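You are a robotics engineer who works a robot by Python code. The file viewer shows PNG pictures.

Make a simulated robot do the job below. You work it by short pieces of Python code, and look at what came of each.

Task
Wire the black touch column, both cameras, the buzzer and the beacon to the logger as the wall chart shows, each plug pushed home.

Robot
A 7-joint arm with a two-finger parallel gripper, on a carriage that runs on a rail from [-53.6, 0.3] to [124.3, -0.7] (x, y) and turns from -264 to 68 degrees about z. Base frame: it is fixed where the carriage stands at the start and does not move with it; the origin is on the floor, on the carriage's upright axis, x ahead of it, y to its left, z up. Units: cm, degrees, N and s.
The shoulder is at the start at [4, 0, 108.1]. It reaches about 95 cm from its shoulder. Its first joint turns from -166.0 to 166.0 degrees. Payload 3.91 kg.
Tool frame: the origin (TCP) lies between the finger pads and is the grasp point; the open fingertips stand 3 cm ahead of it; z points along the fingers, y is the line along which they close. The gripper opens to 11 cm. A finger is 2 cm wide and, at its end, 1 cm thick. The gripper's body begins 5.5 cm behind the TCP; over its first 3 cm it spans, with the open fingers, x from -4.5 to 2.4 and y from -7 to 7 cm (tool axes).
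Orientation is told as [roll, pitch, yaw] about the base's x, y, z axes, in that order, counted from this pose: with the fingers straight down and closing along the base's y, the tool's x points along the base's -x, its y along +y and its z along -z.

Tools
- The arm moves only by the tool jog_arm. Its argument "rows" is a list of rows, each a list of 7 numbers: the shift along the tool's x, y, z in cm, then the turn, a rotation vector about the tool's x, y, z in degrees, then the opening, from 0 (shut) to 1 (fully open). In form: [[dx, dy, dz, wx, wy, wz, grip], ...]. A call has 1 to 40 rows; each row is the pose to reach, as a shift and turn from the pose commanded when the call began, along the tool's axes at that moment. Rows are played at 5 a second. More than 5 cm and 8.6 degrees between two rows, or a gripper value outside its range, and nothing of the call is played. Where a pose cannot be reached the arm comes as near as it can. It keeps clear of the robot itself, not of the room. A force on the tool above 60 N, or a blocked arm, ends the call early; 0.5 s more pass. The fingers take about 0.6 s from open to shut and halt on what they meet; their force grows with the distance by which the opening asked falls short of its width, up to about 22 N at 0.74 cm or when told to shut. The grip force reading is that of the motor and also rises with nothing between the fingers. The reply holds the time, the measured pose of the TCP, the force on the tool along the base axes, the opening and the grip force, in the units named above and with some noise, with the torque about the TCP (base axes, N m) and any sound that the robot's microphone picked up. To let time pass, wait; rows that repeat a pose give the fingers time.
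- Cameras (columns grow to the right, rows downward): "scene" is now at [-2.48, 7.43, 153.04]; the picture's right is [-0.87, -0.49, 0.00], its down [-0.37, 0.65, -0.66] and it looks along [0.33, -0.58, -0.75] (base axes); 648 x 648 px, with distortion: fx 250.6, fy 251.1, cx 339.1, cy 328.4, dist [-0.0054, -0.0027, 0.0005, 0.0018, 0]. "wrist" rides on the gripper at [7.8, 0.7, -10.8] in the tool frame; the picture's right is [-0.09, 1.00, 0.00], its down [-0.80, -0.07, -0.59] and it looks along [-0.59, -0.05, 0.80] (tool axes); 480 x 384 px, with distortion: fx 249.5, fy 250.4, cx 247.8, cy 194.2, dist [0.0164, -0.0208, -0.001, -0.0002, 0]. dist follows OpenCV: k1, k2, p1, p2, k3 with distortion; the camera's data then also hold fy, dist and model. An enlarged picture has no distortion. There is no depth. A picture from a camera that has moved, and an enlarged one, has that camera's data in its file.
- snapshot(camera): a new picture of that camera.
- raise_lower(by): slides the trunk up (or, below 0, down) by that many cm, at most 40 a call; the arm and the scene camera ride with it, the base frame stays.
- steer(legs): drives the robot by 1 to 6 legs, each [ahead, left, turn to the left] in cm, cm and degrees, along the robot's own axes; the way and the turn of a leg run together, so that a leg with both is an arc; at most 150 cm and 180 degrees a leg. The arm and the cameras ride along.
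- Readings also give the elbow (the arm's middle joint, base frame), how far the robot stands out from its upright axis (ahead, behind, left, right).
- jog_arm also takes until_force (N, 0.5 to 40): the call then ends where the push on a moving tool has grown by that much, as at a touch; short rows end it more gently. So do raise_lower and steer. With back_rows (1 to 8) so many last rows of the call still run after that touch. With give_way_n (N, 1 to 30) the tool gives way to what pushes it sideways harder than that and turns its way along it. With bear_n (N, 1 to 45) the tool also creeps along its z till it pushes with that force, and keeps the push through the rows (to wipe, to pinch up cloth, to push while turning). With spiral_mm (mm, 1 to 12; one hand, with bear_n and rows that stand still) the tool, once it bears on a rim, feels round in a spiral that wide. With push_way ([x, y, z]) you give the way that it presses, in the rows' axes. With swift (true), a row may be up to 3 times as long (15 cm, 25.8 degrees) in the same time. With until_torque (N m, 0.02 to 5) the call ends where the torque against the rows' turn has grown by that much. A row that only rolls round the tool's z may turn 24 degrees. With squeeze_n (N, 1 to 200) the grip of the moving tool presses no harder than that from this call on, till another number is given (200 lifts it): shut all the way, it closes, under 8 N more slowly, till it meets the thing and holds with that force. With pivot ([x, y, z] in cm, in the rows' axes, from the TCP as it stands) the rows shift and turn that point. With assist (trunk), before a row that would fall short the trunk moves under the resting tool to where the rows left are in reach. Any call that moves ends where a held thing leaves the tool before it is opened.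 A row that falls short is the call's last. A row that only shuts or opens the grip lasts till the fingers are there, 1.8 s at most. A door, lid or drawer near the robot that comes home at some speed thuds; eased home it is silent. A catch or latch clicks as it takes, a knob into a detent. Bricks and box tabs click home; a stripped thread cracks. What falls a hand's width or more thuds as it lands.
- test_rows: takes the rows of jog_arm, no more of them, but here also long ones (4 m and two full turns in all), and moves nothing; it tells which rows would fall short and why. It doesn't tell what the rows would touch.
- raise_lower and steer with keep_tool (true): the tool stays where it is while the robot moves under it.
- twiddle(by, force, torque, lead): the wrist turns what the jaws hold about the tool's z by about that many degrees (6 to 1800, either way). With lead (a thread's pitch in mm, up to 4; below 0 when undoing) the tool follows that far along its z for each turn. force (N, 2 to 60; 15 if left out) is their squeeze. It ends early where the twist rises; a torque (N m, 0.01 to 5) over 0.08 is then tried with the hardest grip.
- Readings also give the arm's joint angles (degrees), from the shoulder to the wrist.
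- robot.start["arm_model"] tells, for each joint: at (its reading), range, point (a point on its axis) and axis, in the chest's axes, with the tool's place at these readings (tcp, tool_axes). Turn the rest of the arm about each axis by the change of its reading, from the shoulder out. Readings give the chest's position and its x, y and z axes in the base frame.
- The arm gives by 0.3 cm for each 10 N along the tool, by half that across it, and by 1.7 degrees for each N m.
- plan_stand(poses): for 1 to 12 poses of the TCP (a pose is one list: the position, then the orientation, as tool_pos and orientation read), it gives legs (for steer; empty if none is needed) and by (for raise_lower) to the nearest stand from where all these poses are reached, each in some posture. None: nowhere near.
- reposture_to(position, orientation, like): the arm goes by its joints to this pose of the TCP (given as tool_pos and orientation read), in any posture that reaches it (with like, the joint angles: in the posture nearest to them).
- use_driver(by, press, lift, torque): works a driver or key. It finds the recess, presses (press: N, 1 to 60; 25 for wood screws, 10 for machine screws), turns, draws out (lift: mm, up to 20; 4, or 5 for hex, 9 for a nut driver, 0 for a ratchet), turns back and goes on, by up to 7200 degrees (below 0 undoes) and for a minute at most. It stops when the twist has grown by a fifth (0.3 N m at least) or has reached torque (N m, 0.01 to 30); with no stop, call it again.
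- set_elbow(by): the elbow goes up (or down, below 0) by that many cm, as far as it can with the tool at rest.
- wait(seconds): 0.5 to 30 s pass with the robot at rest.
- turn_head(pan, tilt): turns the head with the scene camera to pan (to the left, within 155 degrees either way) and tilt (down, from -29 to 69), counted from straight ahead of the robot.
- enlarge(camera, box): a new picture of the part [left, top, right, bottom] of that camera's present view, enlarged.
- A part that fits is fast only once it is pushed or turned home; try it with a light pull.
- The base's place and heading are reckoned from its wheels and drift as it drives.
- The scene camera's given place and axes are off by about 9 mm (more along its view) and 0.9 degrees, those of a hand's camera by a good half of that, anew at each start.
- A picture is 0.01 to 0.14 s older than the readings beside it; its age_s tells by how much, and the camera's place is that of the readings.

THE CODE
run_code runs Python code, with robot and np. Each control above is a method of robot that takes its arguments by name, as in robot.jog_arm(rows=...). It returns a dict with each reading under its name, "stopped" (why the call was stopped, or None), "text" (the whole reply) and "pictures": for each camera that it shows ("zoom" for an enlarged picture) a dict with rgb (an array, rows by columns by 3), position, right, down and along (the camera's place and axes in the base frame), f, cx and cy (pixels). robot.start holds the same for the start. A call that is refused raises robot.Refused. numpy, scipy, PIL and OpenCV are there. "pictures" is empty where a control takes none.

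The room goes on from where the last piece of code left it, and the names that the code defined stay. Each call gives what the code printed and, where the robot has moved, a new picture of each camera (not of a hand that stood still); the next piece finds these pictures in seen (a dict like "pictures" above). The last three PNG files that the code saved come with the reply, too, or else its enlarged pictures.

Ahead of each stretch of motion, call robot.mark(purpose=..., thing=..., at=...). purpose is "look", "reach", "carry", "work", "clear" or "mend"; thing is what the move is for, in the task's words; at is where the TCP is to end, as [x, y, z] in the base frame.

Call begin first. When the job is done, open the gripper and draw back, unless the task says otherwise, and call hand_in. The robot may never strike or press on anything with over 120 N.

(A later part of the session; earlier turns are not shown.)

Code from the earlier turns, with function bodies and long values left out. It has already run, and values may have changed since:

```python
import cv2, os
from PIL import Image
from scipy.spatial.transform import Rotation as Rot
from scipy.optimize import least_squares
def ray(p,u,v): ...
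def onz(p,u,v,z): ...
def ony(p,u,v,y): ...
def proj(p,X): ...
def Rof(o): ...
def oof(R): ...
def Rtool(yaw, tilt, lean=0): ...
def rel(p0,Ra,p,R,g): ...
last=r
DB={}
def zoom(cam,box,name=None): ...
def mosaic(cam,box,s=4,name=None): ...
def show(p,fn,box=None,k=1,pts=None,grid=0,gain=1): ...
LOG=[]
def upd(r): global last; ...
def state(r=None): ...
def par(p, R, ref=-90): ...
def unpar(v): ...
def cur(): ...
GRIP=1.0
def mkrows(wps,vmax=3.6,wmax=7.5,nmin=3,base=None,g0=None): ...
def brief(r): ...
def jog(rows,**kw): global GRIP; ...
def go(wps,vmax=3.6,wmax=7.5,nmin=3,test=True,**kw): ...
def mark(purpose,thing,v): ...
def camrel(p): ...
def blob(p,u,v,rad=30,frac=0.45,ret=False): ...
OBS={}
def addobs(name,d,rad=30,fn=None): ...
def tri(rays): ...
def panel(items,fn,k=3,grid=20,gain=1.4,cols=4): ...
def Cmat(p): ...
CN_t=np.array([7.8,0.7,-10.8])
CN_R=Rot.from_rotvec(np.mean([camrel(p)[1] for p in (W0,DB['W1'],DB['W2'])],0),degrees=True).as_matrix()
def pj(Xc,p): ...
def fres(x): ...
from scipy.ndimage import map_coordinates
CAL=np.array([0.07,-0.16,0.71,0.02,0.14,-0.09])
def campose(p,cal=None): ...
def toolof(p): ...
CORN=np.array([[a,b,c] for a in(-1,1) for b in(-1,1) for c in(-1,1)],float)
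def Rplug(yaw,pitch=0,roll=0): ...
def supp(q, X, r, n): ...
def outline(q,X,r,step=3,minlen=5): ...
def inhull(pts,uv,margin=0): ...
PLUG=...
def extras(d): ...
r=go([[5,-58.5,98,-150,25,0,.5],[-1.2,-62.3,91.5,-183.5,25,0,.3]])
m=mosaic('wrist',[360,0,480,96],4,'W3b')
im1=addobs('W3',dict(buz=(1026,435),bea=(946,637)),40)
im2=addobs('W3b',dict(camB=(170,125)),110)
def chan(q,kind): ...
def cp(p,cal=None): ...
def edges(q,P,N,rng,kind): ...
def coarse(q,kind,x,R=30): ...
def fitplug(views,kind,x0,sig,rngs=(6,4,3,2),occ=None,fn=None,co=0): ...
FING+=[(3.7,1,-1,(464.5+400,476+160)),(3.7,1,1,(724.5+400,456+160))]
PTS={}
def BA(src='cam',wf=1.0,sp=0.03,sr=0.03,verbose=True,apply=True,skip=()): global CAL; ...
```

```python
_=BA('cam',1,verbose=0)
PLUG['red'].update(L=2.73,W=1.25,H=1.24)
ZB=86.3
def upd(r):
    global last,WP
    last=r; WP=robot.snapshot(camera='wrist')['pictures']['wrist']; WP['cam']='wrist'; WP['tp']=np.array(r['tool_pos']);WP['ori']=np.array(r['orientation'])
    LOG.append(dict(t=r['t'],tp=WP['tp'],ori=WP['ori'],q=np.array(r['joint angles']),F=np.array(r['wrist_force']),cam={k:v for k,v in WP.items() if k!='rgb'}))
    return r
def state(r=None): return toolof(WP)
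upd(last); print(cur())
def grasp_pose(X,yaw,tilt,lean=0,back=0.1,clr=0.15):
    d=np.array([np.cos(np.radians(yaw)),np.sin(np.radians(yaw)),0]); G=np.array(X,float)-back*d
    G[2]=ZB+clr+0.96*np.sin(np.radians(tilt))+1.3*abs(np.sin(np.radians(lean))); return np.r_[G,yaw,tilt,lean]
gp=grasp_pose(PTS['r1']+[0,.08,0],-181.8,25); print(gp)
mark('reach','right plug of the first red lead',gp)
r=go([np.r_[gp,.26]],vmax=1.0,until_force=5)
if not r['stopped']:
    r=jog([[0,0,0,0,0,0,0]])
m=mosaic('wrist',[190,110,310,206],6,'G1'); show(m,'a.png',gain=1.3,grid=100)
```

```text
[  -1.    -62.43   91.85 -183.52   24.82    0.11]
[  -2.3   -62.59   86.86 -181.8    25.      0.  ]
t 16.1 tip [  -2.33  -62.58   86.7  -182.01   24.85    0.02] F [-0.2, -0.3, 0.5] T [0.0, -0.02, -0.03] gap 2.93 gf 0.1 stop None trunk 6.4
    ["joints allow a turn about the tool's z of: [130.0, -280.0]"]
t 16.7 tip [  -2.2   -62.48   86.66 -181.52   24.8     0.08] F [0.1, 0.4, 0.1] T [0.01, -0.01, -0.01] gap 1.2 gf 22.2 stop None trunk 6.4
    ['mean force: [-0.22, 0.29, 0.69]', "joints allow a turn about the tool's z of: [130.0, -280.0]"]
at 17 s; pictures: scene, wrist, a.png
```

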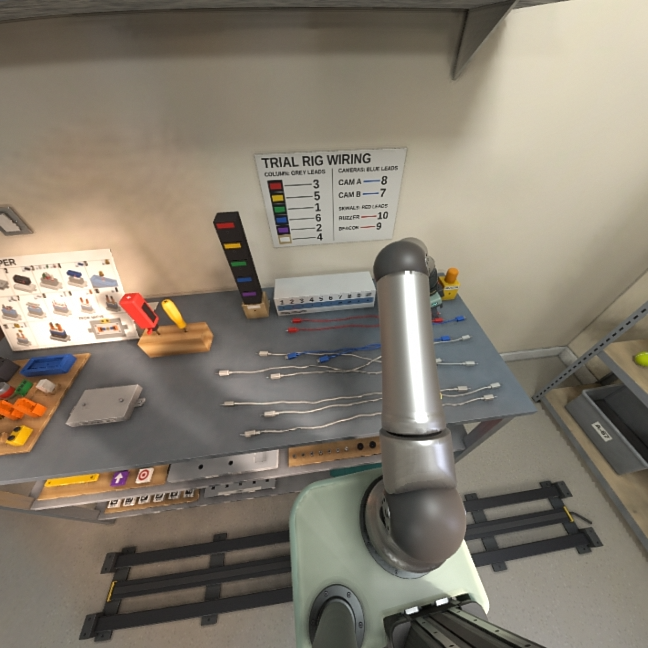

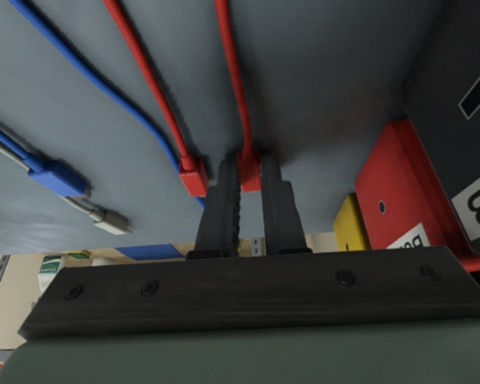

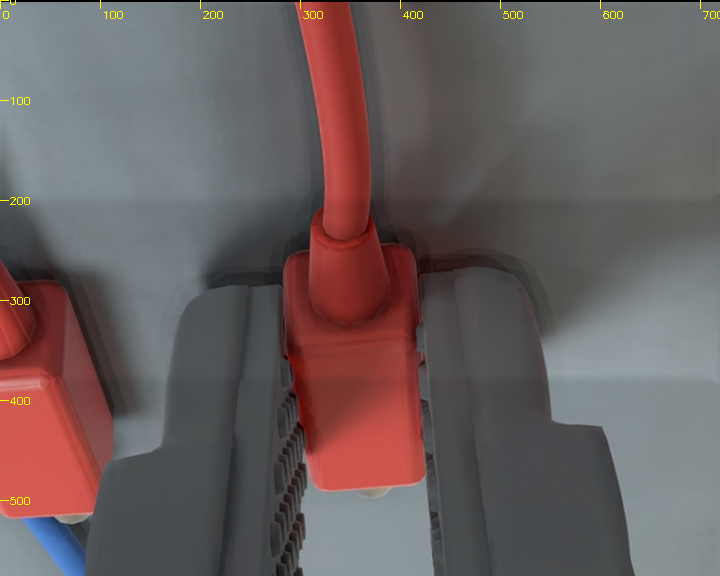

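```python
def cmp(n=6):
    for L in LOG[-n:]:
        if L['cam'] is None: continue
        a=par(*toolof(L['cam']));b=par(L['tp'],Rof(L['ori'])); print(L['t'],a,b,a-b,L['q'])
cmp()
m=mosaic('wrist',[0,60,480,270],4,'W4')
q=cp('W4')
for k in ('buz','camB','r2'): print(k,proj(q,PTS[k]))
addobs('W4',{k:proj(q,PTS[k]) for k in ('buz',)},50,'b.png'); print(OBS[('W4','buz')])
x=fitplug(['W4'],'red',np.r_[PTS['r2'],177.5,0,0],[.5,.5,.5,2,.3,.3,.02,.02,.02],co=20,fn='c.png');print(x,proj(q,x[:3]))
x=fitplug(['G1'],'red',np.r_[PTS['r1'],178.3,0,0],[.5,.5,.5,1,.3,.3,.02,.02,.02],co=20,fn='d.png');print(x)
```

```text
13.4 [  -1.    -62.43   91.85 -183.52   24.82    0.11] [  -1.04  -62.38   91.57 -183.42   24.9     0.18] [ 0.04 -0.05  0.28 -0.1  -0.08 -0.07] [  4.3  51.8 -30.4  77.4  -0.5  47.5  74.3]
16.1 [  -2.33  -62.58   86.7  -182.01   24.85    0.02] [  -2.26  -62.46   86.54 -182.06   24.9     0.09] [-0.06 -0.12  0.16  0.04 -0.05 -0.07] [  6.2  56.3 -29.1  77.2   0.2  42.4  73.3]
16.7 [  -2.2   -62.48   86.66 -181.52   24.8     0.08] [  -2.26  -62.46   86.54 -181.56   24.9     0.09] [ 0.07 -0.02  0.13  0.03 -0.1  -0.01] [  6.3  56.2 -29.   77.5   0.1  42.1  72.9]
buz [1529.08  607.06]
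camB [1928.43  156.69]
r2 [778.13 483.39]
[1526.34  588.52]
[ -2.22 -59.06  86.8  176.96  -0.14  -0.01   2.72   1.27   1.24] [779.84 469.64]
[ -2.27 -62.47  86.76 178.14   0.07   0.07   2.74   1.23   1.24]
at 17 s; pictures: b.png, c.png, d.png
```

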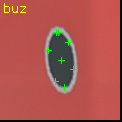

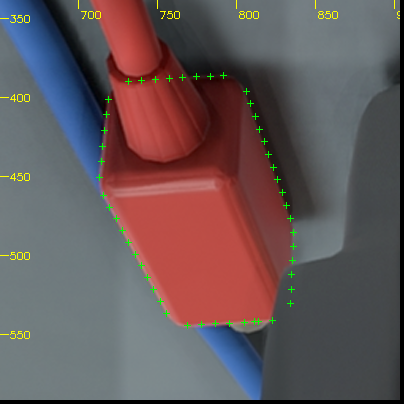

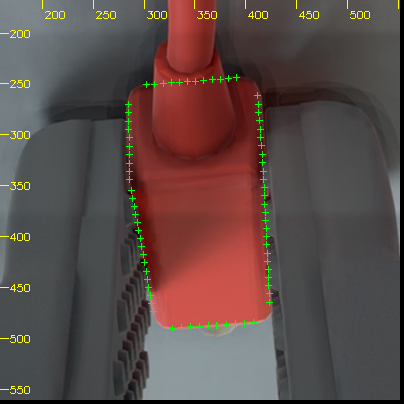

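```python
OBS[('W4','r2')]=proj(q,fitplug(['W4'],'red',np.r_[PTS['r2'],177.5,0,0],[.5,.5,.5,2,.3,.3,.02,.02,.02],co=20)[:3])
BA('tool',1,sp=.05,sr=.05,apply=False,verbose=2);_=BA('cam',1,sp=.05,sr=.05,verbose=2,apply=False)
for L in LOG: print(L['t'],L['tp'],L['ori'],None if L['cam'] is None else toolof(L['cam'])[0])
```

```text
tool cost 19.5 cal [ 0.08 -0.18  0.62  0.16  0.24 -0.11  0.96  0.06] df -0.0008 sd [0.03 0.03 0.04 0.1  0.1  0.06] rms 0.11 finger 0.63
   ['G1'] [-0.04  0.02  0.04 -0.    0.   -0.  ]
   ['W3'] [-0.02 -0.   -0.04  0.   -0.01 -0.  ]
   ['W2'] [ 0.07 -0.   -0.03  0.   -0.02  0.03]
   ['w1a'] [-0.01 -0.02  0.03 -0.02  0.03  0.  ]
   bea [-10.7  -69.66  89.37]
   buz [ -2.96 -69.68  89.4 ]
   camB [  4.74 -69.73  89.37]
   p6 [ 35.69 -69.97  89.8 ]
   p7 [ 32.18 -69.92  89.82]
   p8 [ 28.68 -69.92  89.81]
   p9 [ 25.18 -69.88  89.83]
   r1 [ -2.53 -62.64  86.55]
   r2 [ -2.58 -58.94  86.54]
cam cost 26.2 cal [ 0.09 -0.21  0.61  0.15  0.32 -0.11  0.96  0.06] df -0.0015 sd [0.03 0.03 0.04 0.1  0.1  0.06] rms 0.14 finger 0.6
   ['G1'] [-0.04  0.01  0.1  -0.    0.    0.  ]
   ['W3'] [ 0.01  0.   -0.12 -0.   -0.02 -0.  ]
   ['W2'] [ 0.03  0.01 -0.    0.01  0.    0.01]
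   ['w1a'] [ 0.01 -0.02  0.01 -0.02  0.01  0.01]
   bea [-10.54 -69.68  89.61]
   buz [ -2.88 -69.72  89.6 ]
   camB [  4.84 -69.77  89.6 ]
   p6 [ 35.7  -69.97  90.08]
   p7 [ 32.2  -69.92  90.1 ]
   p8 [ 28.71 -69.91  90.09]
   p9 [ 25.22 -69.87  90.1 ]
   r1 [ -2.4  -62.69  86.8 ]
   r2 [ -2.45 -58.99  86.78]
10.2 [ 16.22 -53.8  104.72] [  -0.2  -24.8 -104.9] None
13.4 [  0.22 -62.45  94.29] [  0.2 -24.9 176.5] None
13.4 [  0.22 -62.45  94.29] [  0.2 -24.9 176.5] [  0.26 -62.5   94.57]
16.1 [ -1.   -62.5   89.26] [  0.1 -24.9 177.9] [ -1.07 -62.63  89.42]
16.7 [ -1.   -62.49  89.26] [  0.1 -24.9 178.4] [ -0.94 -62.51  89.39]
at 17 s; pictures: none, as the robot has not moved
```

```python
def toolof(p):
    Ra=Rof(p['ori']); Rb=Cmat(p)@CN_R.T
    return np.array(p['tp'],float), Rot.from_rotvec(.5*Rot.from_matrix(Rb@Ra.T).as_rotvec()).as_matrix()@Ra
def campose(p,cal=None):
    cal=CAL if cal is None else cal
    t,Rt=toolof(p); return t+Rt@(CN_t+cal[:3]), Rt@CN_R@Rot.from_rotvec(cal[3:6],degrees=True).as_matrix()
_=BA('cam',1,sp=.04,sr=.04,verbose=2)
ZB=PTS['r1'][2]-.62; print(ZB)
FY=-90.4
def inhand(view,kind,z=None,fn=None,prev=None):
    # plug pose in the tool frame
    p=DB[view]; t,Rt=toolof(p); v=par(t,Rt); d=PLUG[kind]
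    if prev is None:
        x0=np.r_[v[:2],ZB+d['H']/2 if z is None else z,v[3],0,0]; x=fitplug([view],kind,x0,[.4,.4,.03,.5,.4,.4,.01,.02,.01],co=40,fn=fn)
    else:
        e=Rot.from_matrix(Rt@prev[1]).as_euler('ZYX',degrees=True); x0=np.r_[t+Rt@prev[0],e[0],-e[1],e[2]]
        x=fitplug([view],kind,x0,[.08,.08,.08,.5,1.5,.5,.005,.01,.005],co=10,fn=fn)
    h=(Rt.T@(x[:3]-t),Rt.T@Rplug(*x[3:6])); print('plug',x,'in hand',h[0],'axis',h[1][:,0],'tilt',round(np.degrees(np.arctan2(h[1][2,0],-h[1][0,0])),2)); return h
def pose_for(h,kind,S,off,tilt=None,yaw=None):
    # tool pose (par) that puts the pin tip 'off' cm in front of socket S
    yaw=FY if yaw is None else yaw; d=PLUG[kind]
    if tilt is None: tilt=np.degrees(np.arctan2(h[1][2,0],-h[1][0,0]))
    R=Rtool(yaw,tilt); ax=Rplug(yaw)[:,0]; tip=h[0]+h[1][:,0]*(d['L']/2+d['lp'])
    return par(np.array(S)-off*ax-R@tip,R)
H=inhand('G1','red',fn='a.png')
pre=pose_for(H,'red',PTS['buz'],1.5); print(pre)
c=cur()
mark('carry','first red lead to the buzzer',pose_for(H,'red',PTS['buz'],-1))
wps=[c+[0,.1,2.0,0,0,0],[-2.6,-61.0,91.2,-150,25,0],[pre[0],-62.8,90.3,-105,25,0],pre]
rows,V=mkrows(wps);print(V)
r=go(wps)
m=mosaic('wrist',[150,110,350,260],6,'P1'); show(m,'b.png',gain=1.3,grid=100)
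```

```text
cam cost 23.5 cal [ 0.08 -0.19  0.63  0.14  0.26 -0.11  0.96  0.06] df -0.0022 sd [0.03 0.03 0.04 0.09 0.09 0.06] rms 0.12 finger 0.63
   ['G1'] [-0.04  0.02  0.04 -0.    0.   -0.  ]
   ['W3'] [-0.01 -0.01 -0.03 -0.   -0.01 -0.  ]
   ['W2'] [ 0.07  0.01 -0.04  0.01 -0.02  0.03]
   ['w1a'] [-0.02 -0.02  0.03 -0.02  0.03 -0.  ]
   bea [-10.72 -69.67  89.37]
   buz [ -2.98 -69.7   89.39]
   camB [  4.74 -69.75  89.37]
   p6 [ 35.71 -69.97  89.82]
   p7 [ 32.2  -69.92  89.84]
   p8 [ 28.7  -69.91  89.84]
   p9 [ 25.2  -69.88  89.85]
   r1 [ -2.53 -62.65  86.55]
   r2 [ -2.57 -58.93  86.54]
85.9299708773082
plug [  -2.45  -62.44   86.56 -181.78    0.23    0.09    2.73    1.24    1.24] in hand [-0.18 -0.01  3.06] axis [-0.91 -0.    0.42] tilt 24.63
[ -2.92 -65.65  89.37 -90.4   24.63   0.  ]
[[  -2.26  -62.44   87.16 -181.54   24.85    0.09    0.  ]
 [  -2.27  -62.2    89.23 -180.47   24.86    0.08    0.  ]
 [  -2.35  -61.77   90.24 -173.78   24.9     0.06    0.  ]
 [  -2.43  -61.43   90.74 -166.69   24.94    0.03    0.  ]
 [  -2.51  -61.18   91.04 -159.59   24.98    0.01    0.  ]
 [  -2.58  -61.02   91.19 -152.5    25.      0.      0.  ]
 [  -2.64  -61.02   91.19 -145.41   25.      0.      0.  ]
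 [  -2.71  -61.13   91.12 -138.31   25.      0.      0.  ]
 [  -2.78  -61.34   91.01 -131.22   25.      0.      0.  ]
 [  -2.84  -61.63   90.86 -124.12   25.      0.      0.  ]
 [  -2.89  -62.     90.67 -117.03   25.      0.      0.  ]
 [  -2.92  -62.45   90.46 -109.94   25.      0.      0.  ]
 [  -2.92  -63.02   90.21 -102.84   24.99    0.      0.  ]
 [  -2.92  -64.28   89.8   -96.16   24.82    0.      0.  ]
 [  -2.92  -65.34   89.46  -91.69   24.67    0.      0.  ]
 [  -2.92  -65.65   89.37  -90.4    24.63    0.      0.  ]]
t 20.4 tip [ -3.18 -65.76  89.26 -90.76  24.73  -0.18] F [0.2, -0.6, -0.2] T [-0.01, -0.01, -0.01] gap 1.2 gf 21.6 stop None trunk 6.4
    ["joints allow a turn about the tool's z of: [240.0, -180.0]"]
at 20 s; pictures: scene, wrist, a.png, b.png
```

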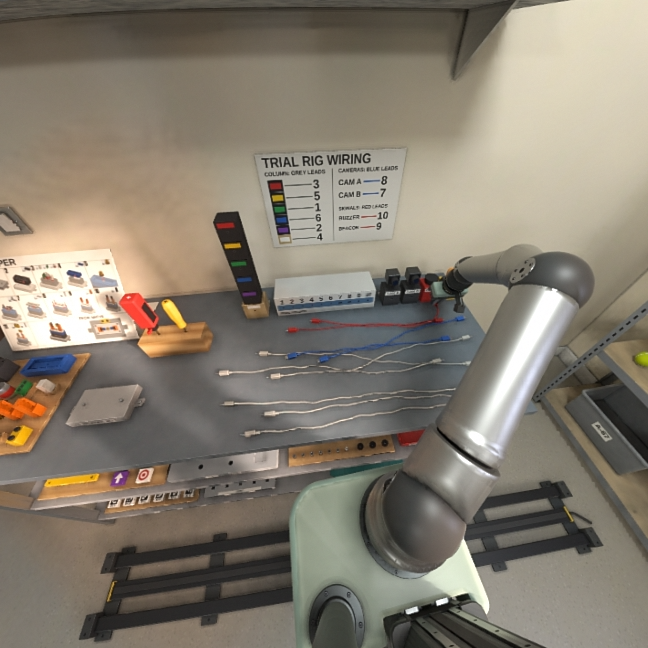

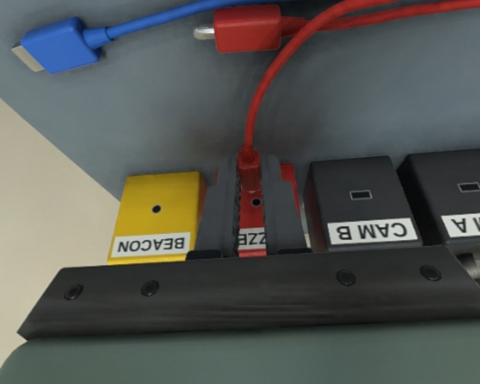

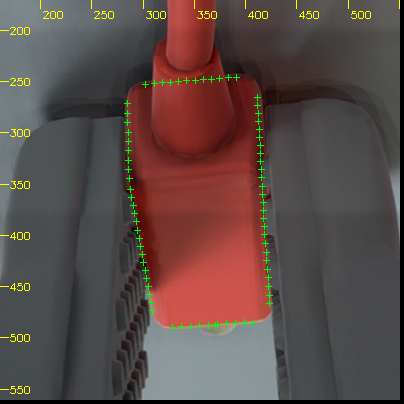

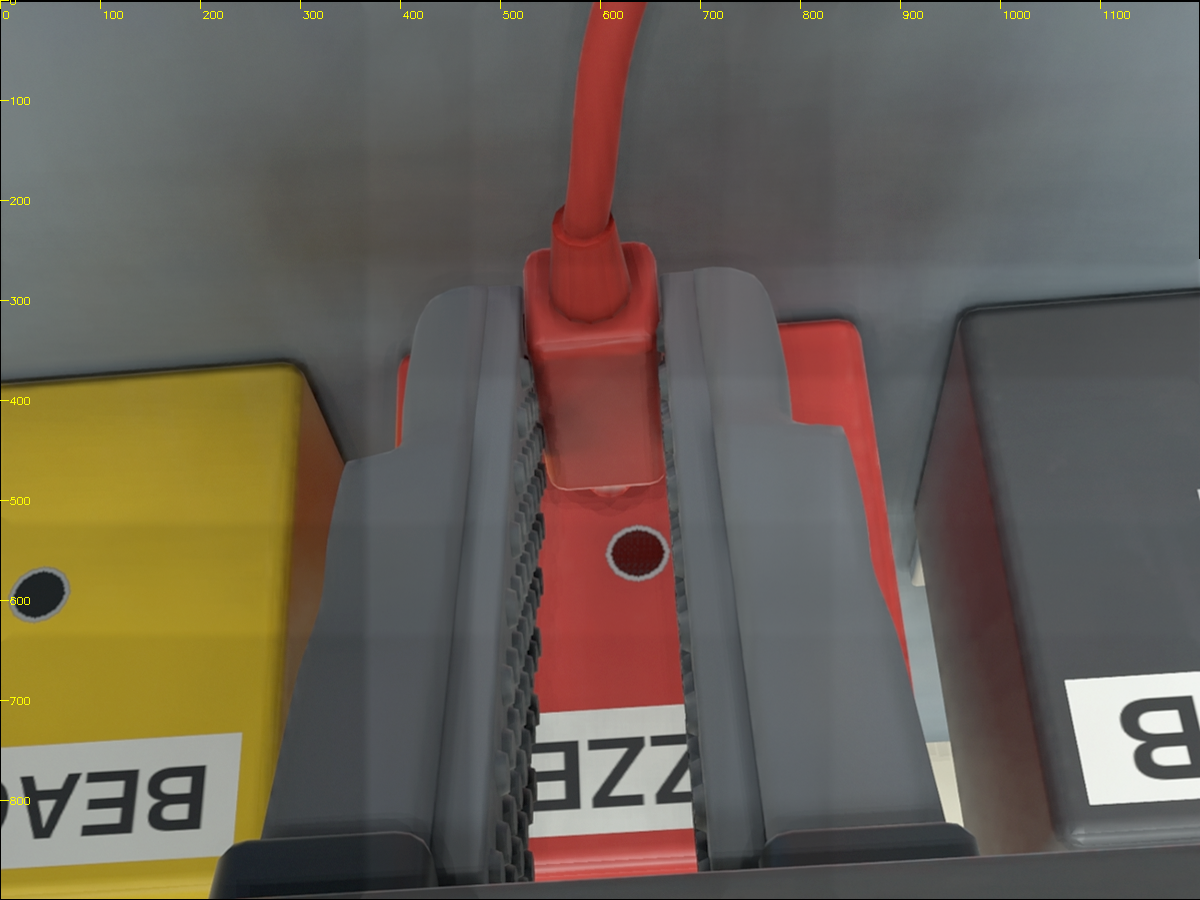

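```python
m=mosaic('wrist',[330,160,480,224],6,'P1b'); q=cp('P1b')
i1=addobs('P1',dict(buz=(637,553),bea=(39,594)),45); i2=addobs('P1b',{k:proj(q,X) for k,X in (('camB',PTS['camB']),('camA',PTS['camB']+[7.75,-.05,0]))},90)
Image.fromarray(np.hstack([i1,i2])).save('a.png')
for v,k in (('P1','buz'),('P1','bea'),('P1b','camB')): print(k,ony(cp(v),*OBS[(v,k)],PTS[k][1]),PTS[k])
_=BA('cam',1,sp=.04,sr=.04,verbose=2)
cmp(3)
```

```text
buz [ -3.01 -69.7   89.45] [ -2.98 -69.7   89.39]
bea [-10.64 -69.67  89.44] [-10.72 -69.67  89.37]
camB [  4.61 -69.75  89.44] [  4.74 -69.75  89.37]
cam cost 31.9 cal [ 0.08 -0.19  0.6   0.18  0.26 -0.16  0.96  0.07] df -0.0015 sd [0.03 0.02 0.03 0.07 0.08 0.05] rms 0.17 finger 0.64
   ['P1'] [ 0.02  0.06 -0.02  0.    0.02  0.01]
   ['G1'] [-0.05  0.01  0.04  0.    0.   -0.  ]
   ['W3'] [-0.03 -0.03 -0.02 -0.01 -0.02 -0.02]
   ['W2'] [ 0.07 -0.02 -0.03  0.   -0.02  0.04]
   ['w1a'] [-0.01 -0.03  0.03 -0.03  0.03  0.  ]
   bea [-10.66 -69.68  89.4 ]
   buz [ -2.99 -69.73  89.39]
   camA [ 12.43 -69.87  89.32]
   camB [  4.71 -69.8   89.34]
   p6 [ 35.72 -69.96  89.81]
   p7 [ 32.21 -69.92  89.84]
   p8 [ 28.71 -69.91  89.83]
   p9 [ 25.2  -69.88  89.84]
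   r1 [ -2.53 -62.66  86.56]
   r2 [ -2.57 -58.95  86.55]
16.1 [  -2.26  -62.46   86.54 -182.04   24.88    0.06] [  -2.26  -62.46   86.54 -182.06   24.9     0.09] [ 0.    0.   -0.    0.02 -0.02 -0.03] [  6.2  56.3 -29.1  77.2   0.2  42.4  73.3]
16.7 [  -2.26  -62.46   86.54 -181.54   24.85    0.09] [  -2.26  -62.46   86.54 -181.56   24.9     0.09] [ 0.   -0.   -0.    0.02 -0.05 -0.01] [  6.3  56.2 -29.   77.5   0.1  42.1  72.9]
20.4 [ -3.18 -65.76  89.26 -90.76  24.73  -0.18] [ -3.18 -65.77  89.26 -90.78  24.8   -0.18] [ 0.    0.   -0.    0.02 -0.07  0.  ] [ 51.7  51.   26.7  81.6 -14.2  29.9 -23. ]
at 20 s; pictures: a.png
```

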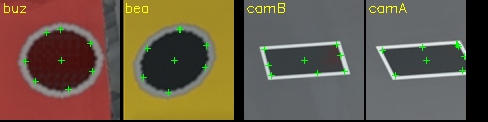

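```python
del OBS[('P1b','camA')]; _=BA('cam',1,sp=.04,sr=.04,verbose=0); ZB=PTS['r1'][2]-.62
H=inhand('G1','red')
S=ony(cp('P1'),*OBS[('P1','buz')],PTS['buz'][1]-.03); print(S)
def tip_err(h,kind,S):
    t,R=state(); d=PLUG[kind]; tip=t+R@(h[0]+h[1][:,0]*(d['L']/2+d['lp'])); return Rplug(FY).T@(tip-S)
print('err (along,left,up)',tip_err(H,'red',S))
mark('work','first red lead into the buzzer',pose_for(H,'red',S,-1))
r=go([pose_for(H,'red',S,0.35)],vmax=.4,nmin=4); print('err',tip_err(H,'red',S))
m=mosaic('wrist',[210,150,290,214],6,'Q1'); show(m,'b.png',gain=1.3,grid=100,k=2,pts=proj(cp(m),S))
```

```text
plug [  -2.42  -62.45   86.58 -181.97    0.23   -0.32    2.73    1.25    1.24] in hand [-0.16 -0.01  3.03] axis [-0.91 -0.01  0.42] tilt 24.62
[ -3.01 -69.76  89.42]
err (along,left,up) [-1.47 -0.23 -0.12]
t 21.8 tip [ -2.81 -66.99  89.29 -90.32  24.67  -0.1 ] F [-0.1, -0.3, -0.2] T [-0.01, 0.01, -0.02] gap 1.2 gf 21.8 stop None trunk 6.4
    ["joints allow a turn about the tool's z of: [240.0, -180.0]"]
err [-0.24  0.16 -0.08]
at 22 s; pictures: scene, wrist, b.png
```

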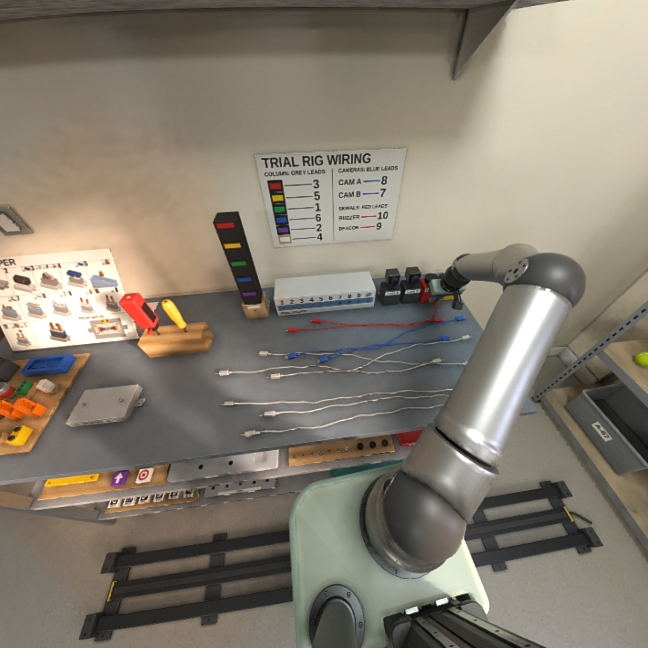

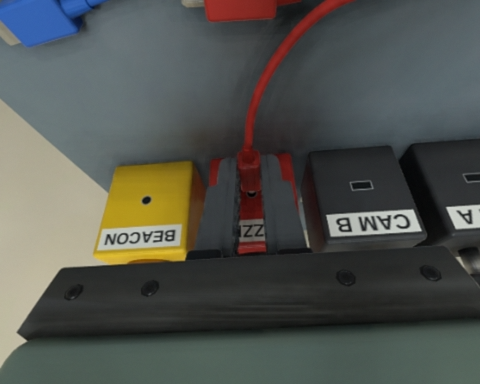

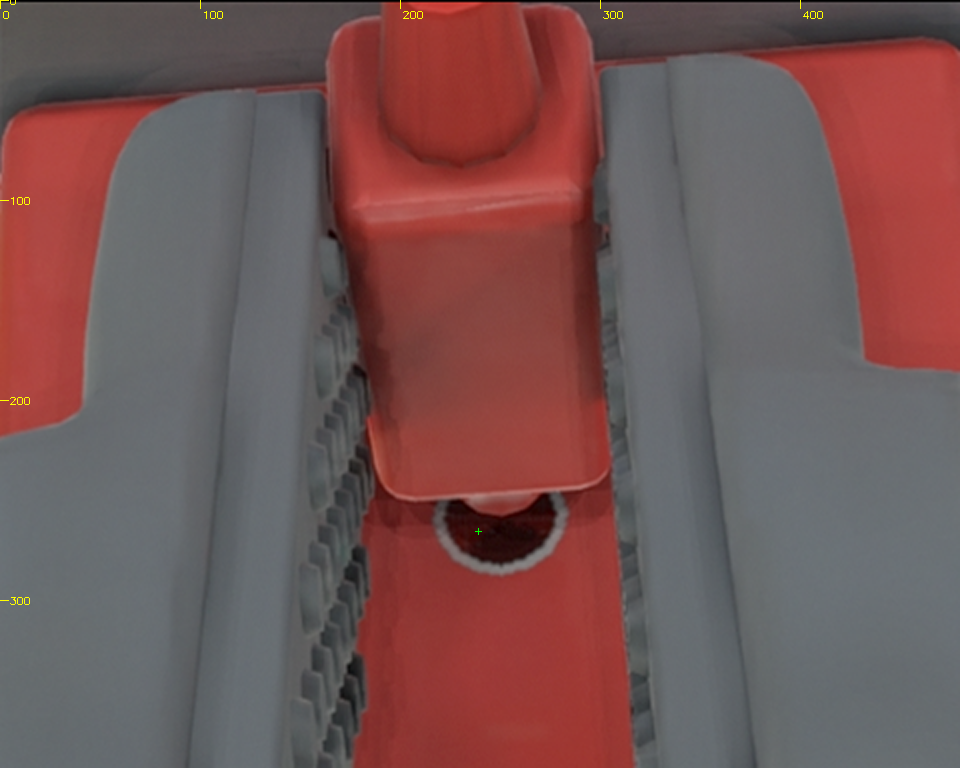

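```python
def vis_err(view,h,kind,uv,off):
    # socket place from the picture, given the stand-off; returns socket in the reading's frame
    p=DB[view]; t,R=toolof(p); d=PLUG[kind]; tip=t+R@(h[0]+h[1][:,0]*(d['L']/2+d['lp'])); ax=Rplug(FY)[:,0]
    o,dr=ray(cp(p),*uv); return o+dr*((tip+off*ax-o)@ax)/(dr@ax)
S=vis_err('Q1',H,'red',(250.5,258),.33); print(tip_err(H,'red',S))
def line_rows(vec,n,g=None,ease=False):
    t,R=state(); v=R.T@np.array(vec,float); s=np.arange(1,n+1)/n
    if ease: s=s*s*(3-2*s)
    return [list(map(float,np.r_[v*k,0,0,0,GRIP if g is None else g])) for k in s]
AX=Rplug(FY)[:,0]
r=jog(line_rows(AX*1.8,8),until_force=12); print(tip_err(H,'red',S))
m=mosaic('wrist',[210,150,290,214],6,'Q1c'); show(m,'b.png',gain=1.3,grid=100,k=2)
```

```text
[-0.33  0.02  0.05]
t 23.9 tip [ -2.81 -67.94  89.43 -90.38  23.87  -0.16] F [-0.5, -0.6, -0.9] T [0.02, 0.03, 0.02] gap 1.2 gf 21.9 stop stopped in row 8: the force on the tool changed by as much as was asked; the commanded pose now lies on the row's line, as far along as the tool got trunk 6.4
    ["joints allow a turn about the tool's z of: [240.0, -180.0]", "stopped in row 8: the force on the tool changed by as much as was asked; the commanded pose now lies on the row's line, as far along as the tool got"]
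[0.62 0.03 0.15]
at 24 s; pictures: scene, wrist, b.png
```

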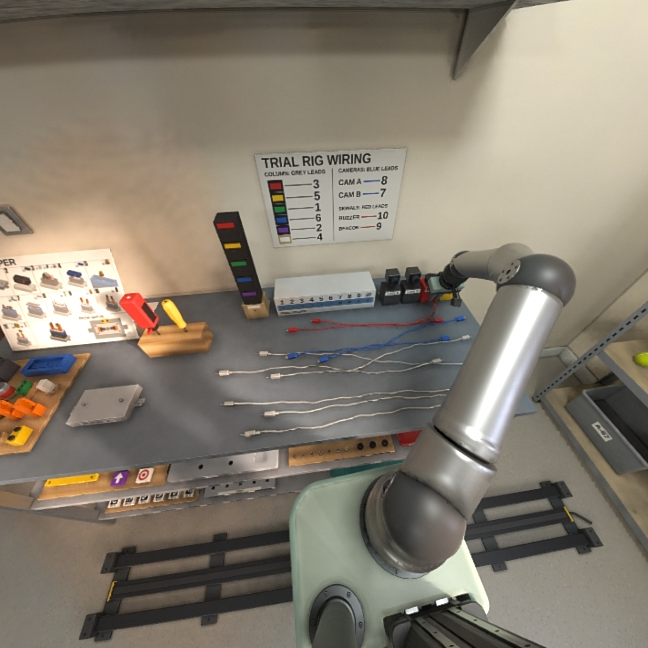

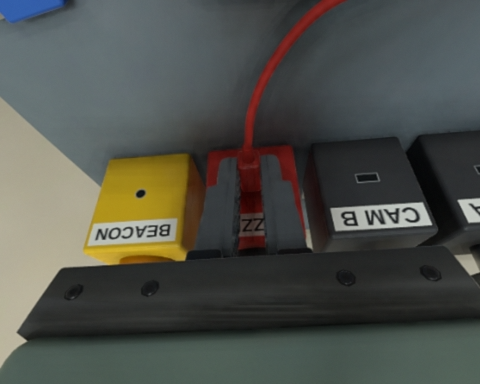

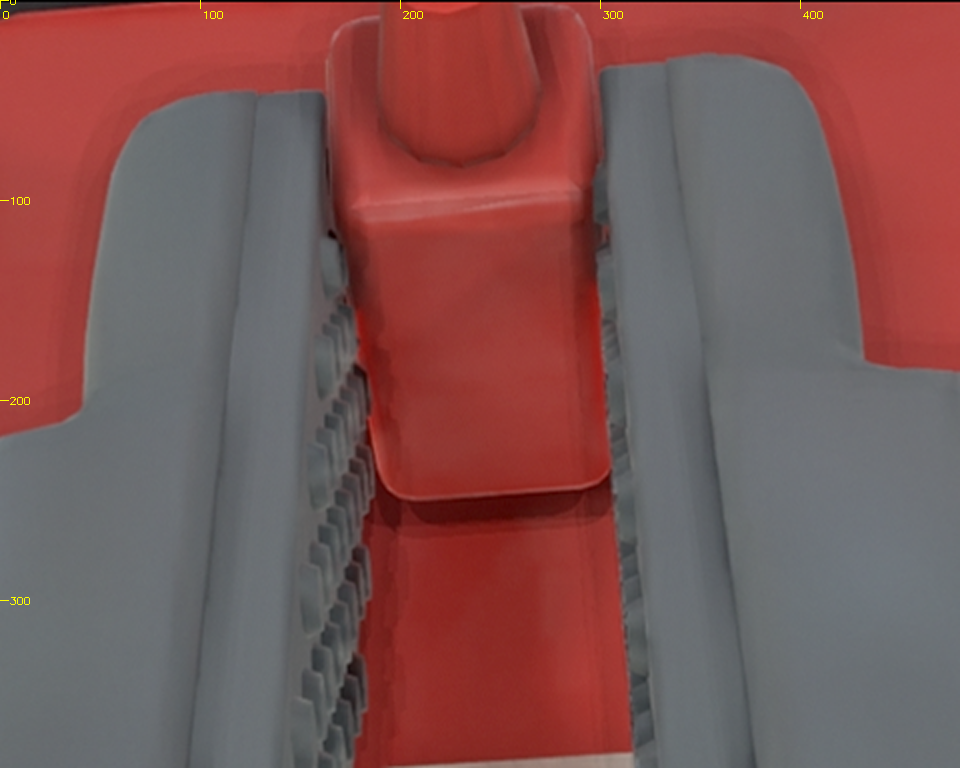

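```python
def register(obs,sr=.06,st=.15):
    # obs: list of (view,key); returns shift (cm) and turn to add to the reading's pose
    p=DB[obs[0][0]]; o,C=campose(p); t,_=toolof(p)
    def res(x):
        D=Rot.from_rotvec(x[3:],degrees=True).as_matrix(); o2=t+x[:3]+D@(o-t); C2=D@C
        return np.concatenate([(pj(((PTS[k]-o2)@C2)[None],DB[v])[0]-OBS[(v,k)])*1000/DB[v]['f']/1.0 for v,k in obs]+[x[:3]/st,x[3:]/sr])
    s=least_squares(res,np.zeros(6)); return s.x,res(s.x)[:-6]
def look(name,keys,fn=None,s=6):
    tiles=[];obs=[]
    for k in keys:
        q=cp(WP); K0=dict(q); uv=proj(K0,PTS[k])
        if not(12<uv[0]<468 and 10<uv[1]<245): continue
        z=(PTS[k]-q['position'])@q['along']; v=name+'_'+k
        zoom('wrist',[np.clip(uv[0]-40,0,400),np.clip(uv[1]-32,0,320),np.clip(uv[0]-40,0,400)+80,np.clip(uv[1]-32,0,320)+64],v)
        u=proj(cp(v),PTS[k]); rad=int((1.2 if k in('camA','camB','p7','p8') else .65)*DB[v]['f']/z)
        tiles.append(addobs(v,{k:u},rad)); obs.append((v,k))
    if fn: Image.fromarray(np.hstack(tiles)).save(fn)
    return obs
ob=look('Q1d',['bea','camB'],'a.png'); print(register(ob))
x,_=register(ob); print('err reg',tip_err(H,'red',PTS['buz']-x[:3]))
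r=jog(line_rows(AX*1.2,8),until_force=22); print(r['text'])
ob=look('Q1e',['bea','camB'],'b.png'); x,e=register(ob); print(x,e,'err reg',tip_err(H,'red',PTS['buz']-x[:3]))
m=mosaic('wrist',[210,150,290,214],6,'Q1f'); show(m,'c.png',gain=1.3,grid=100,k=2)
```

```text
(array([-0.16,  0.07, -0.03,  0.  ,  0.02,  0.01]), array([-0.07,  0.29, -0.05, -0.31]))
err reg [ 0.67 -0.01  0.02]
t 26.4 tip [ -2.99 -68.22  89.45 -90.28  23.47  -0.12] F [0.1, 2.5, 0.7] T [0.1, 0.02, 0.0] gap 1.2 gf 22.3 stop stopped in row 8: the force on the tool changed by as much as was asked; the commanded pose now lies on the row's line, as far along as the tool got trunk 6.4
    ["joints allow a turn about the tool's z of: [240.0, -180.0]", 'heard: snap', "stopped in row 8: the force on the tool changed by as much as was asked; the commanded pose now lies on the row's line, as far along as the tool got"]
t: 26.4
tool_pos: [-2.98, -67.03, 92.2]
orientation: [-0.1, -23.5, -90.2]
wrist_force: [0.1, 2.5, 0.7]
ft_torque: [0.1, 0.02, 0.0]
finger_gap: 1.2
grip_force: 22.3
joint angles: [48.3, 53.9, 25.6, 74.4, -14.3, 34.7, -22.4]
elbow: [7.33, -28.69, 127.83]
joints allow a turn about the tool's z of: [240.0, -180.0]
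trunk travel left (down, up): [-52.6, 6.4]
robot x, y, heading: [29.44, -0.23, -86.8]
stands out: [67.2, 20.9, 116.8, 104.2]
chest position: [29.08, -0.17, 108.17]
chest axes: [[0.0546, -0.9985, 0.0002], [0.9985, 0.0546, 0.0], [0.0, 0.0002, 1.0]]
head pan, tilt: [-11.9, 48.0]
heard: snap
stopped in row 8: the force on the tool changed by as much as was asked; the commanded pose now lies on the row's line, as far along as the tool got
[-0.    0.03 -0.05  0.    0.    0.  ] [ 0.01  0.08 -0.01 -0.11] err reg [ 0.99 -0.03  0.  ]
at 26 s; pictures: scene, wrist, a.png, b.png, c.png
```

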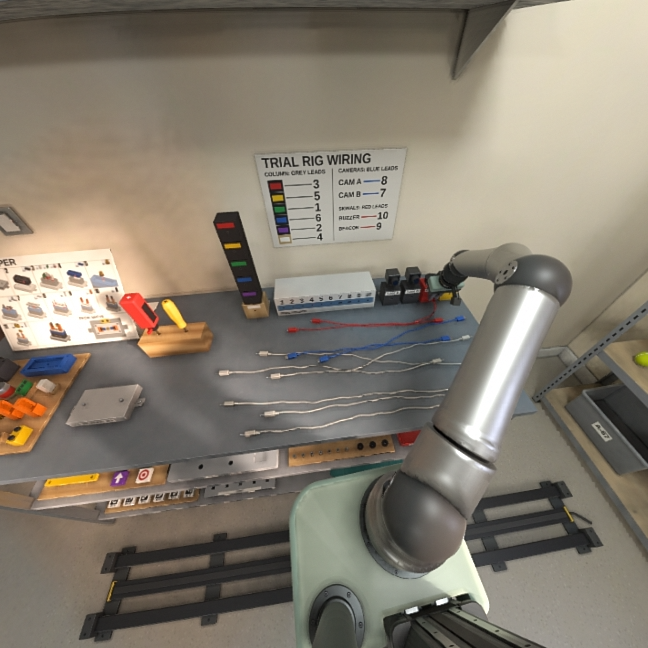

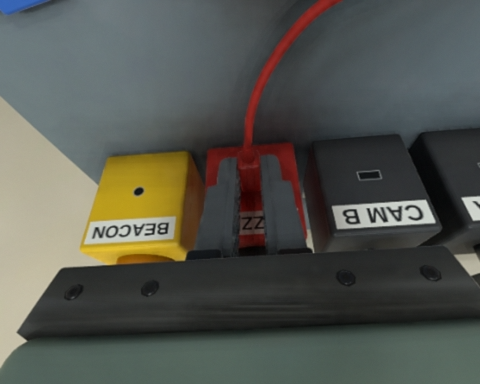

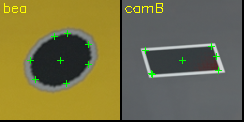

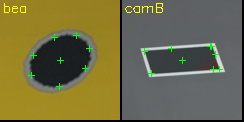

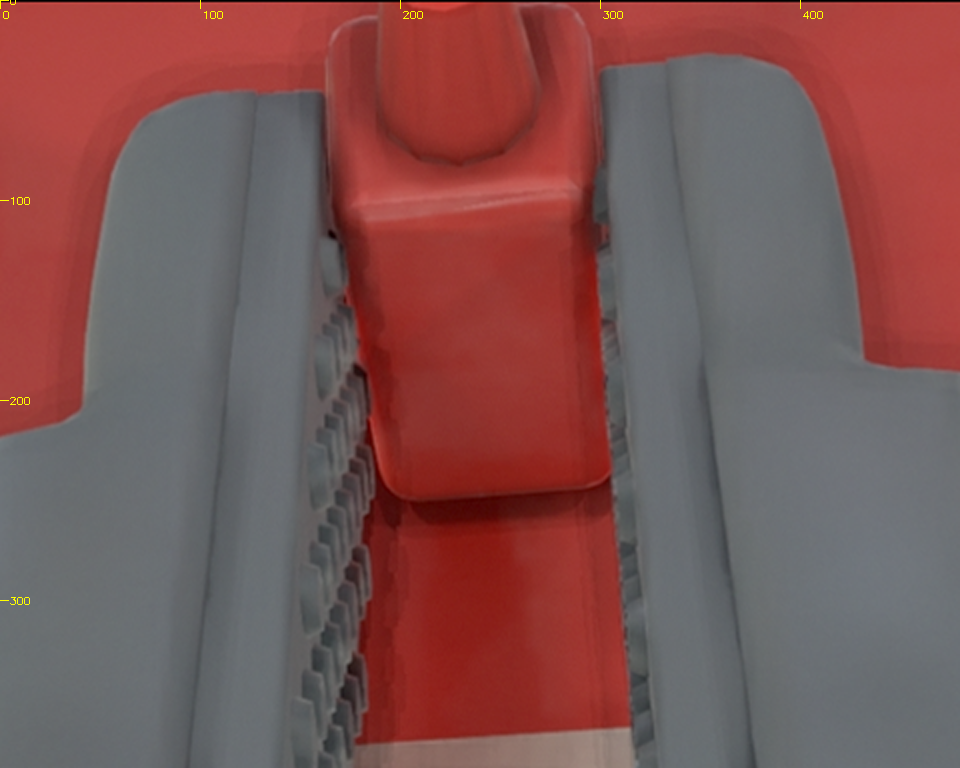

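```python
def pull(d=0.25):
    rows=line_rows(-AX*d,2); rows+=[rows[-1]]*2
    return jog(rows)
r=pull(.22)
ob=look('Q1g',['bea','camB']); x,e=register(ob); print(x,e,'err reg',tip_err(H,'red',PTS['buz']-x[:3]))
ms=mosaic('scene',[270,270,490,380],6,'S2'); show(ms,'a.png',grid=100)
```

```text
t 27.2 tip [ -3.   -68.22  89.42 -90.24  24.19   0.32] F [1.2, -0.1, -4.5] T [0.18, -0.02, 0.02] gap 1.2 gf 22.3 stop None trunk 6.4
    ['mean force: [0.95, -0.1, -3.89]', "joints allow a turn about the tool's z of: [240.0, -180.0]"]
[ 0.01  0.02 -0.05  0.    0.    0.  ] [ 0.01  0.   -0.01 -0.04] err reg [ 1.   -0.03  0.01]
at 27 s; pictures: scene, wrist, a.png
```

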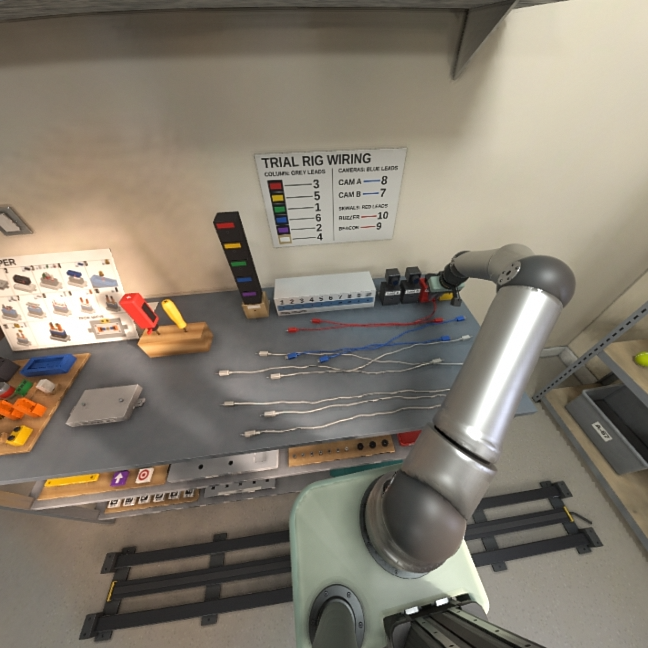

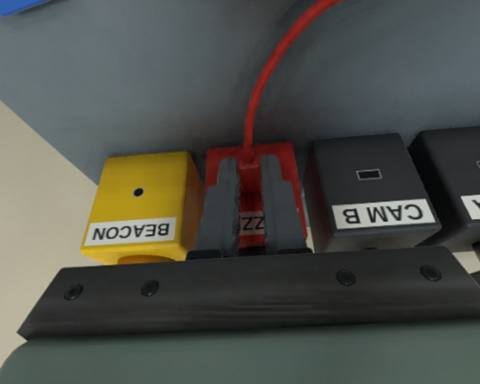

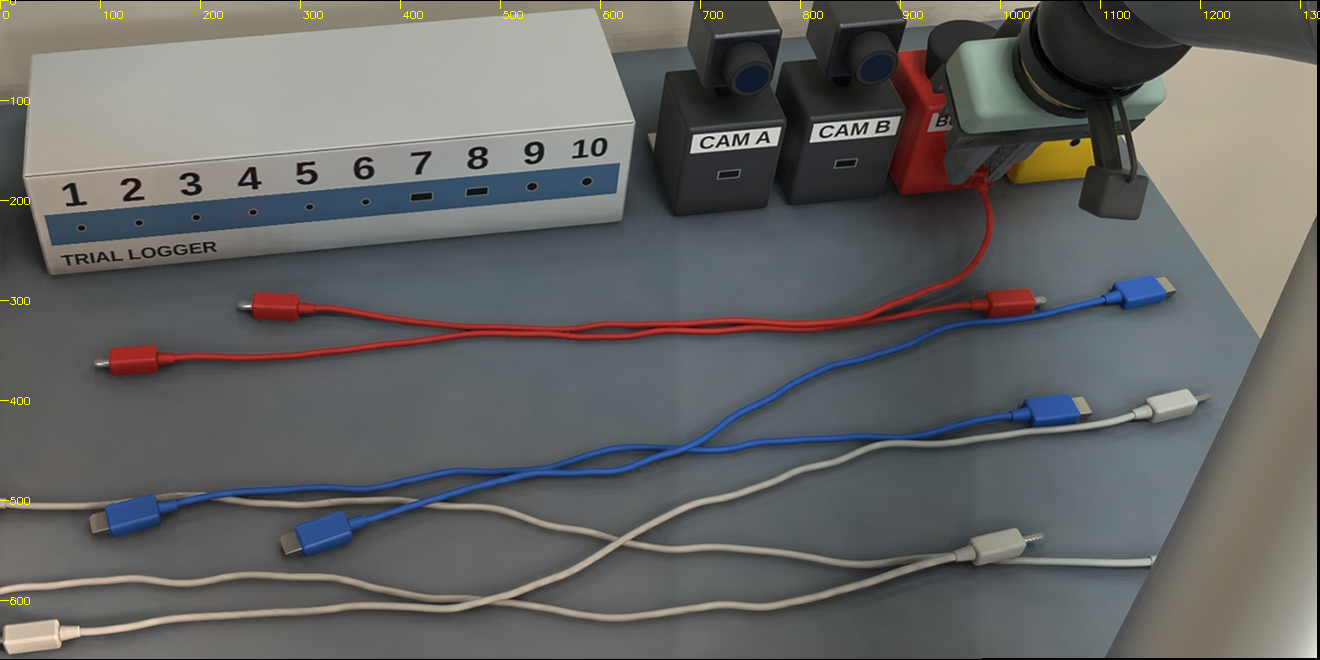

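```python
r=pull(.22)
ob=look('Q1h',['bea','camB']); x,e=register(ob); print(x,e,'err reg',tip_err(H,'red',PTS['buz']-x[:3]))
# scene camera correction from the known sockets
def scenecal(view,keys):
    p=DB[view]; o=p['position'];C=Cmat(p); uv=np.array([OBS[(view,k)] for k in keys]);X=np.array([PTS[k] for k in keys])
    s=least_squares(lambda x:np.r_[(pj((X-o-C@x[:3])@(C@Rot.from_rotvec(x[3:],degrees=True).as_matrix()),p)-uv).ravel()/.7,x[:3]/.8,x[3:]/.8],np.zeros(6)); print(s.x,s.fun[:-6].std()); return s.x
SCAL=scenecal('S1',['p6','p7','p8','p9','camB'])
def sp_(p):
    p=DB[p] if isinstance(p,str) else p
    C=Cmat(p);C2=C@Rot.from_rotvec(SCAL[3:],degrees=True).as_matrix(); q=dict(p); q.update(position=p['position']+C@SCAL[:3],right=C2[:,0],down=C2[:,1],along=C2[:,2],_src=p); return q
for k in ['p1','p2','p3','p4','p5','white','purple']: print(k,tri([ray(cp('W1'),*OBS[('W1',k)]),ray(sp_('S1'),*OBS[('S1',k)])]))
for k in ['p10','camA']: print(k,tri([ray(cp('W2'),*OBS[('W2',k)]),ray(sp_('S1'),*OBS[('S1',k)])]))
q=sp_('S2')
for n,uv in dict(r1L=(276,306),r2L=(134,360),r2R=(1010,302),b1R=(1140,291),b2R=(1054,409)).items(): print(n,onz(q,*uv,ZB+.62))
print(onz(q,238,306,ZB+.62),onz(q,315,308,ZB+.62))
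q=cp('W2');print('logger top',ony(q,1245,705,-69.85),ony(q,1900,573,-69.97),'bottom',ony(q,1205,507,-69.85),ony(q,1700,378,-69.97),ZB)
```

```text
t 28.1 tip [ -2.99 -68.22  89.42 -90.39  24.49   0.18] F [0.3, -4.0, -5.9] T [0.04, 0.04, -0.06] gap 1.2 gf 22.2 stop None trunk 6.4
    ['mean force: [-0.38, -4.91, -6.21]', "joints allow a turn about the tool's z of: [240.0, -180.0]"]
[ 0.01  0.02 -0.05  0.    0.01  0.01] [ 0.02  0.18 -0.02 -0.22] err reg [ 1.   -0.03  0.01]
[-0.11  0.14  0.05 -0.19 -0.41 -0.59] 0.1702137980830907
p1 (array([ 53.1 , -69.45,  90.37]), [0.04, 0.04])
p2 (array([ 49.66, -69.54,  90.26]), [0.04, 0.04])
p3 (array([ 46.2 , -69.62,  90.16]), [0.04, 0.04])
p4 (array([ 42.73, -69.69,  90.07]), [0.05, 0.05])
p5 (array([ 39.24, -69.78,  89.97]), [0.05, 0.05])
white (array([ 63.16, -69.41,  90.46]), [0.03, 0.03])
purple (array([ 63.21, -69.49,  96.3 ]), [0.02, 0.02])
p10 (array([ 21.63, -70.12,  89.64]), [0.03, 0.03])
camA (array([ 12.27, -70.17,  89.07]), [0.04, 0.04])
r1L [ 41.87 -64.91  86.56]
r2L [ 50.53 -61.68  86.56]
r2R [ -2.69 -58.99  86.56]
b1R [-11.02 -58.77  86.56]
b2R [ -1.77 -50.54  86.56]
[ 44.17 -65.23  86.56] [ 39.53 -64.41  86.56]
logger top [ 19.07 -69.85  94.29] [ 35.88 -69.97  94.29] bottom [ 18.97 -69.85  86.14] [ 34.04 -69.97  86.05] 85.93989979056336
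at 28 s; pictures: scene, wrist, 151_zoom.png, 152_zoom.png
```

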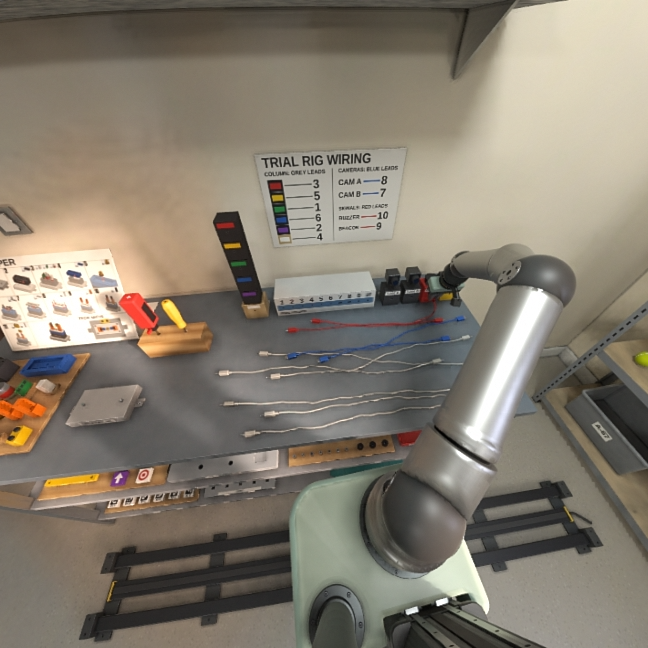

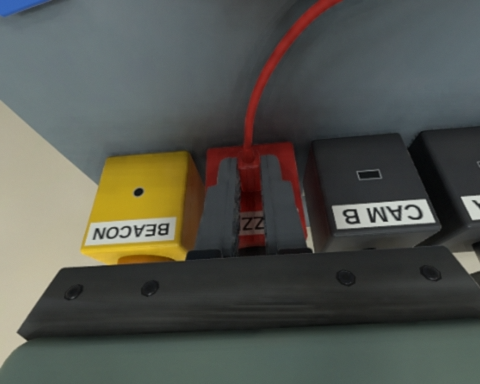

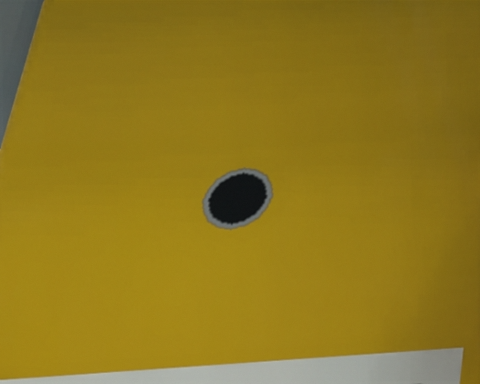

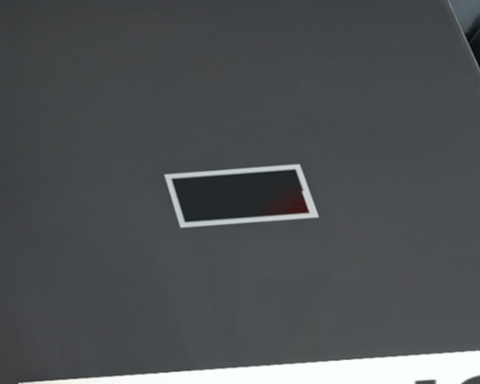

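```python
def release(thing,g=.24,d=3.5):
    t,R=state(); mark('clear',thing,par(t-d*R[:,2],R))
    rows=[[0,0,0,0,0,0,g]]+[[0,0,-d*k,0,0,0,g] for k in (.2,.6,1.)]
    return jog(rows)
def hover_of(gp,h=4.5,b=1.0):
    v=np.array(gp[:6],float); v[2]+=h; v[:2]-=b*np.array([np.cos(np.radians(v[3])),np.sin(np.radians(v[3]))]); return v
release('first red lead in the buzzer')
X=np.array([41.9,-64.9,ZB+.62]); gp=grasp_pose(X,-10,25,-5); hv=hover_of(gp)
mark('reach','left plug of the first red lead',gp)
r=go([[4,-61,97,-80,25,0,.26],[28,-60.5,96.5,-30,25,-3,.26],np.r_[hv,.26]])
m=mosaic('wrist',[60,20,440,270],4,'W5'); show(m,'a.png',grid=100,gain=1.3)
x=fitplug(['W5'],'red',np.r_[X,-10,0,0],[.6,.6,.05,5,.3,.3,.01,.01,.01],co=50,fn='b.png');print(x)
```

```text
t 30.4 tip [ -2.82 -66.37  92.88 -90.29  24.46   0.16] F [0.6, -0.1, -0.2] T [-0.02, 0.01, 0.0] gap 2.59 gf 0.0 stop None trunk 6.4
    ["joints allow a turn about the tool's z of: [240.0, -180.0]"]
t 34.3 tip [ 40.92 -64.9   90.96 -10.02  24.77  -4.93] F [0.4, -0.5, 0.3] T [-0.02, 0.02, 0.02] gap 2.81 gf 0.0 stop None trunk 6.4
    ["joints allow a turn about the tool's z of: [290.0, -130.0]"]
[ 42.01 -65.08  86.56 -12.06   0.01  -0.11   2.73   1.25   1.24]
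at 34 s; pictures: scene, wrist, a.png, b.png
```

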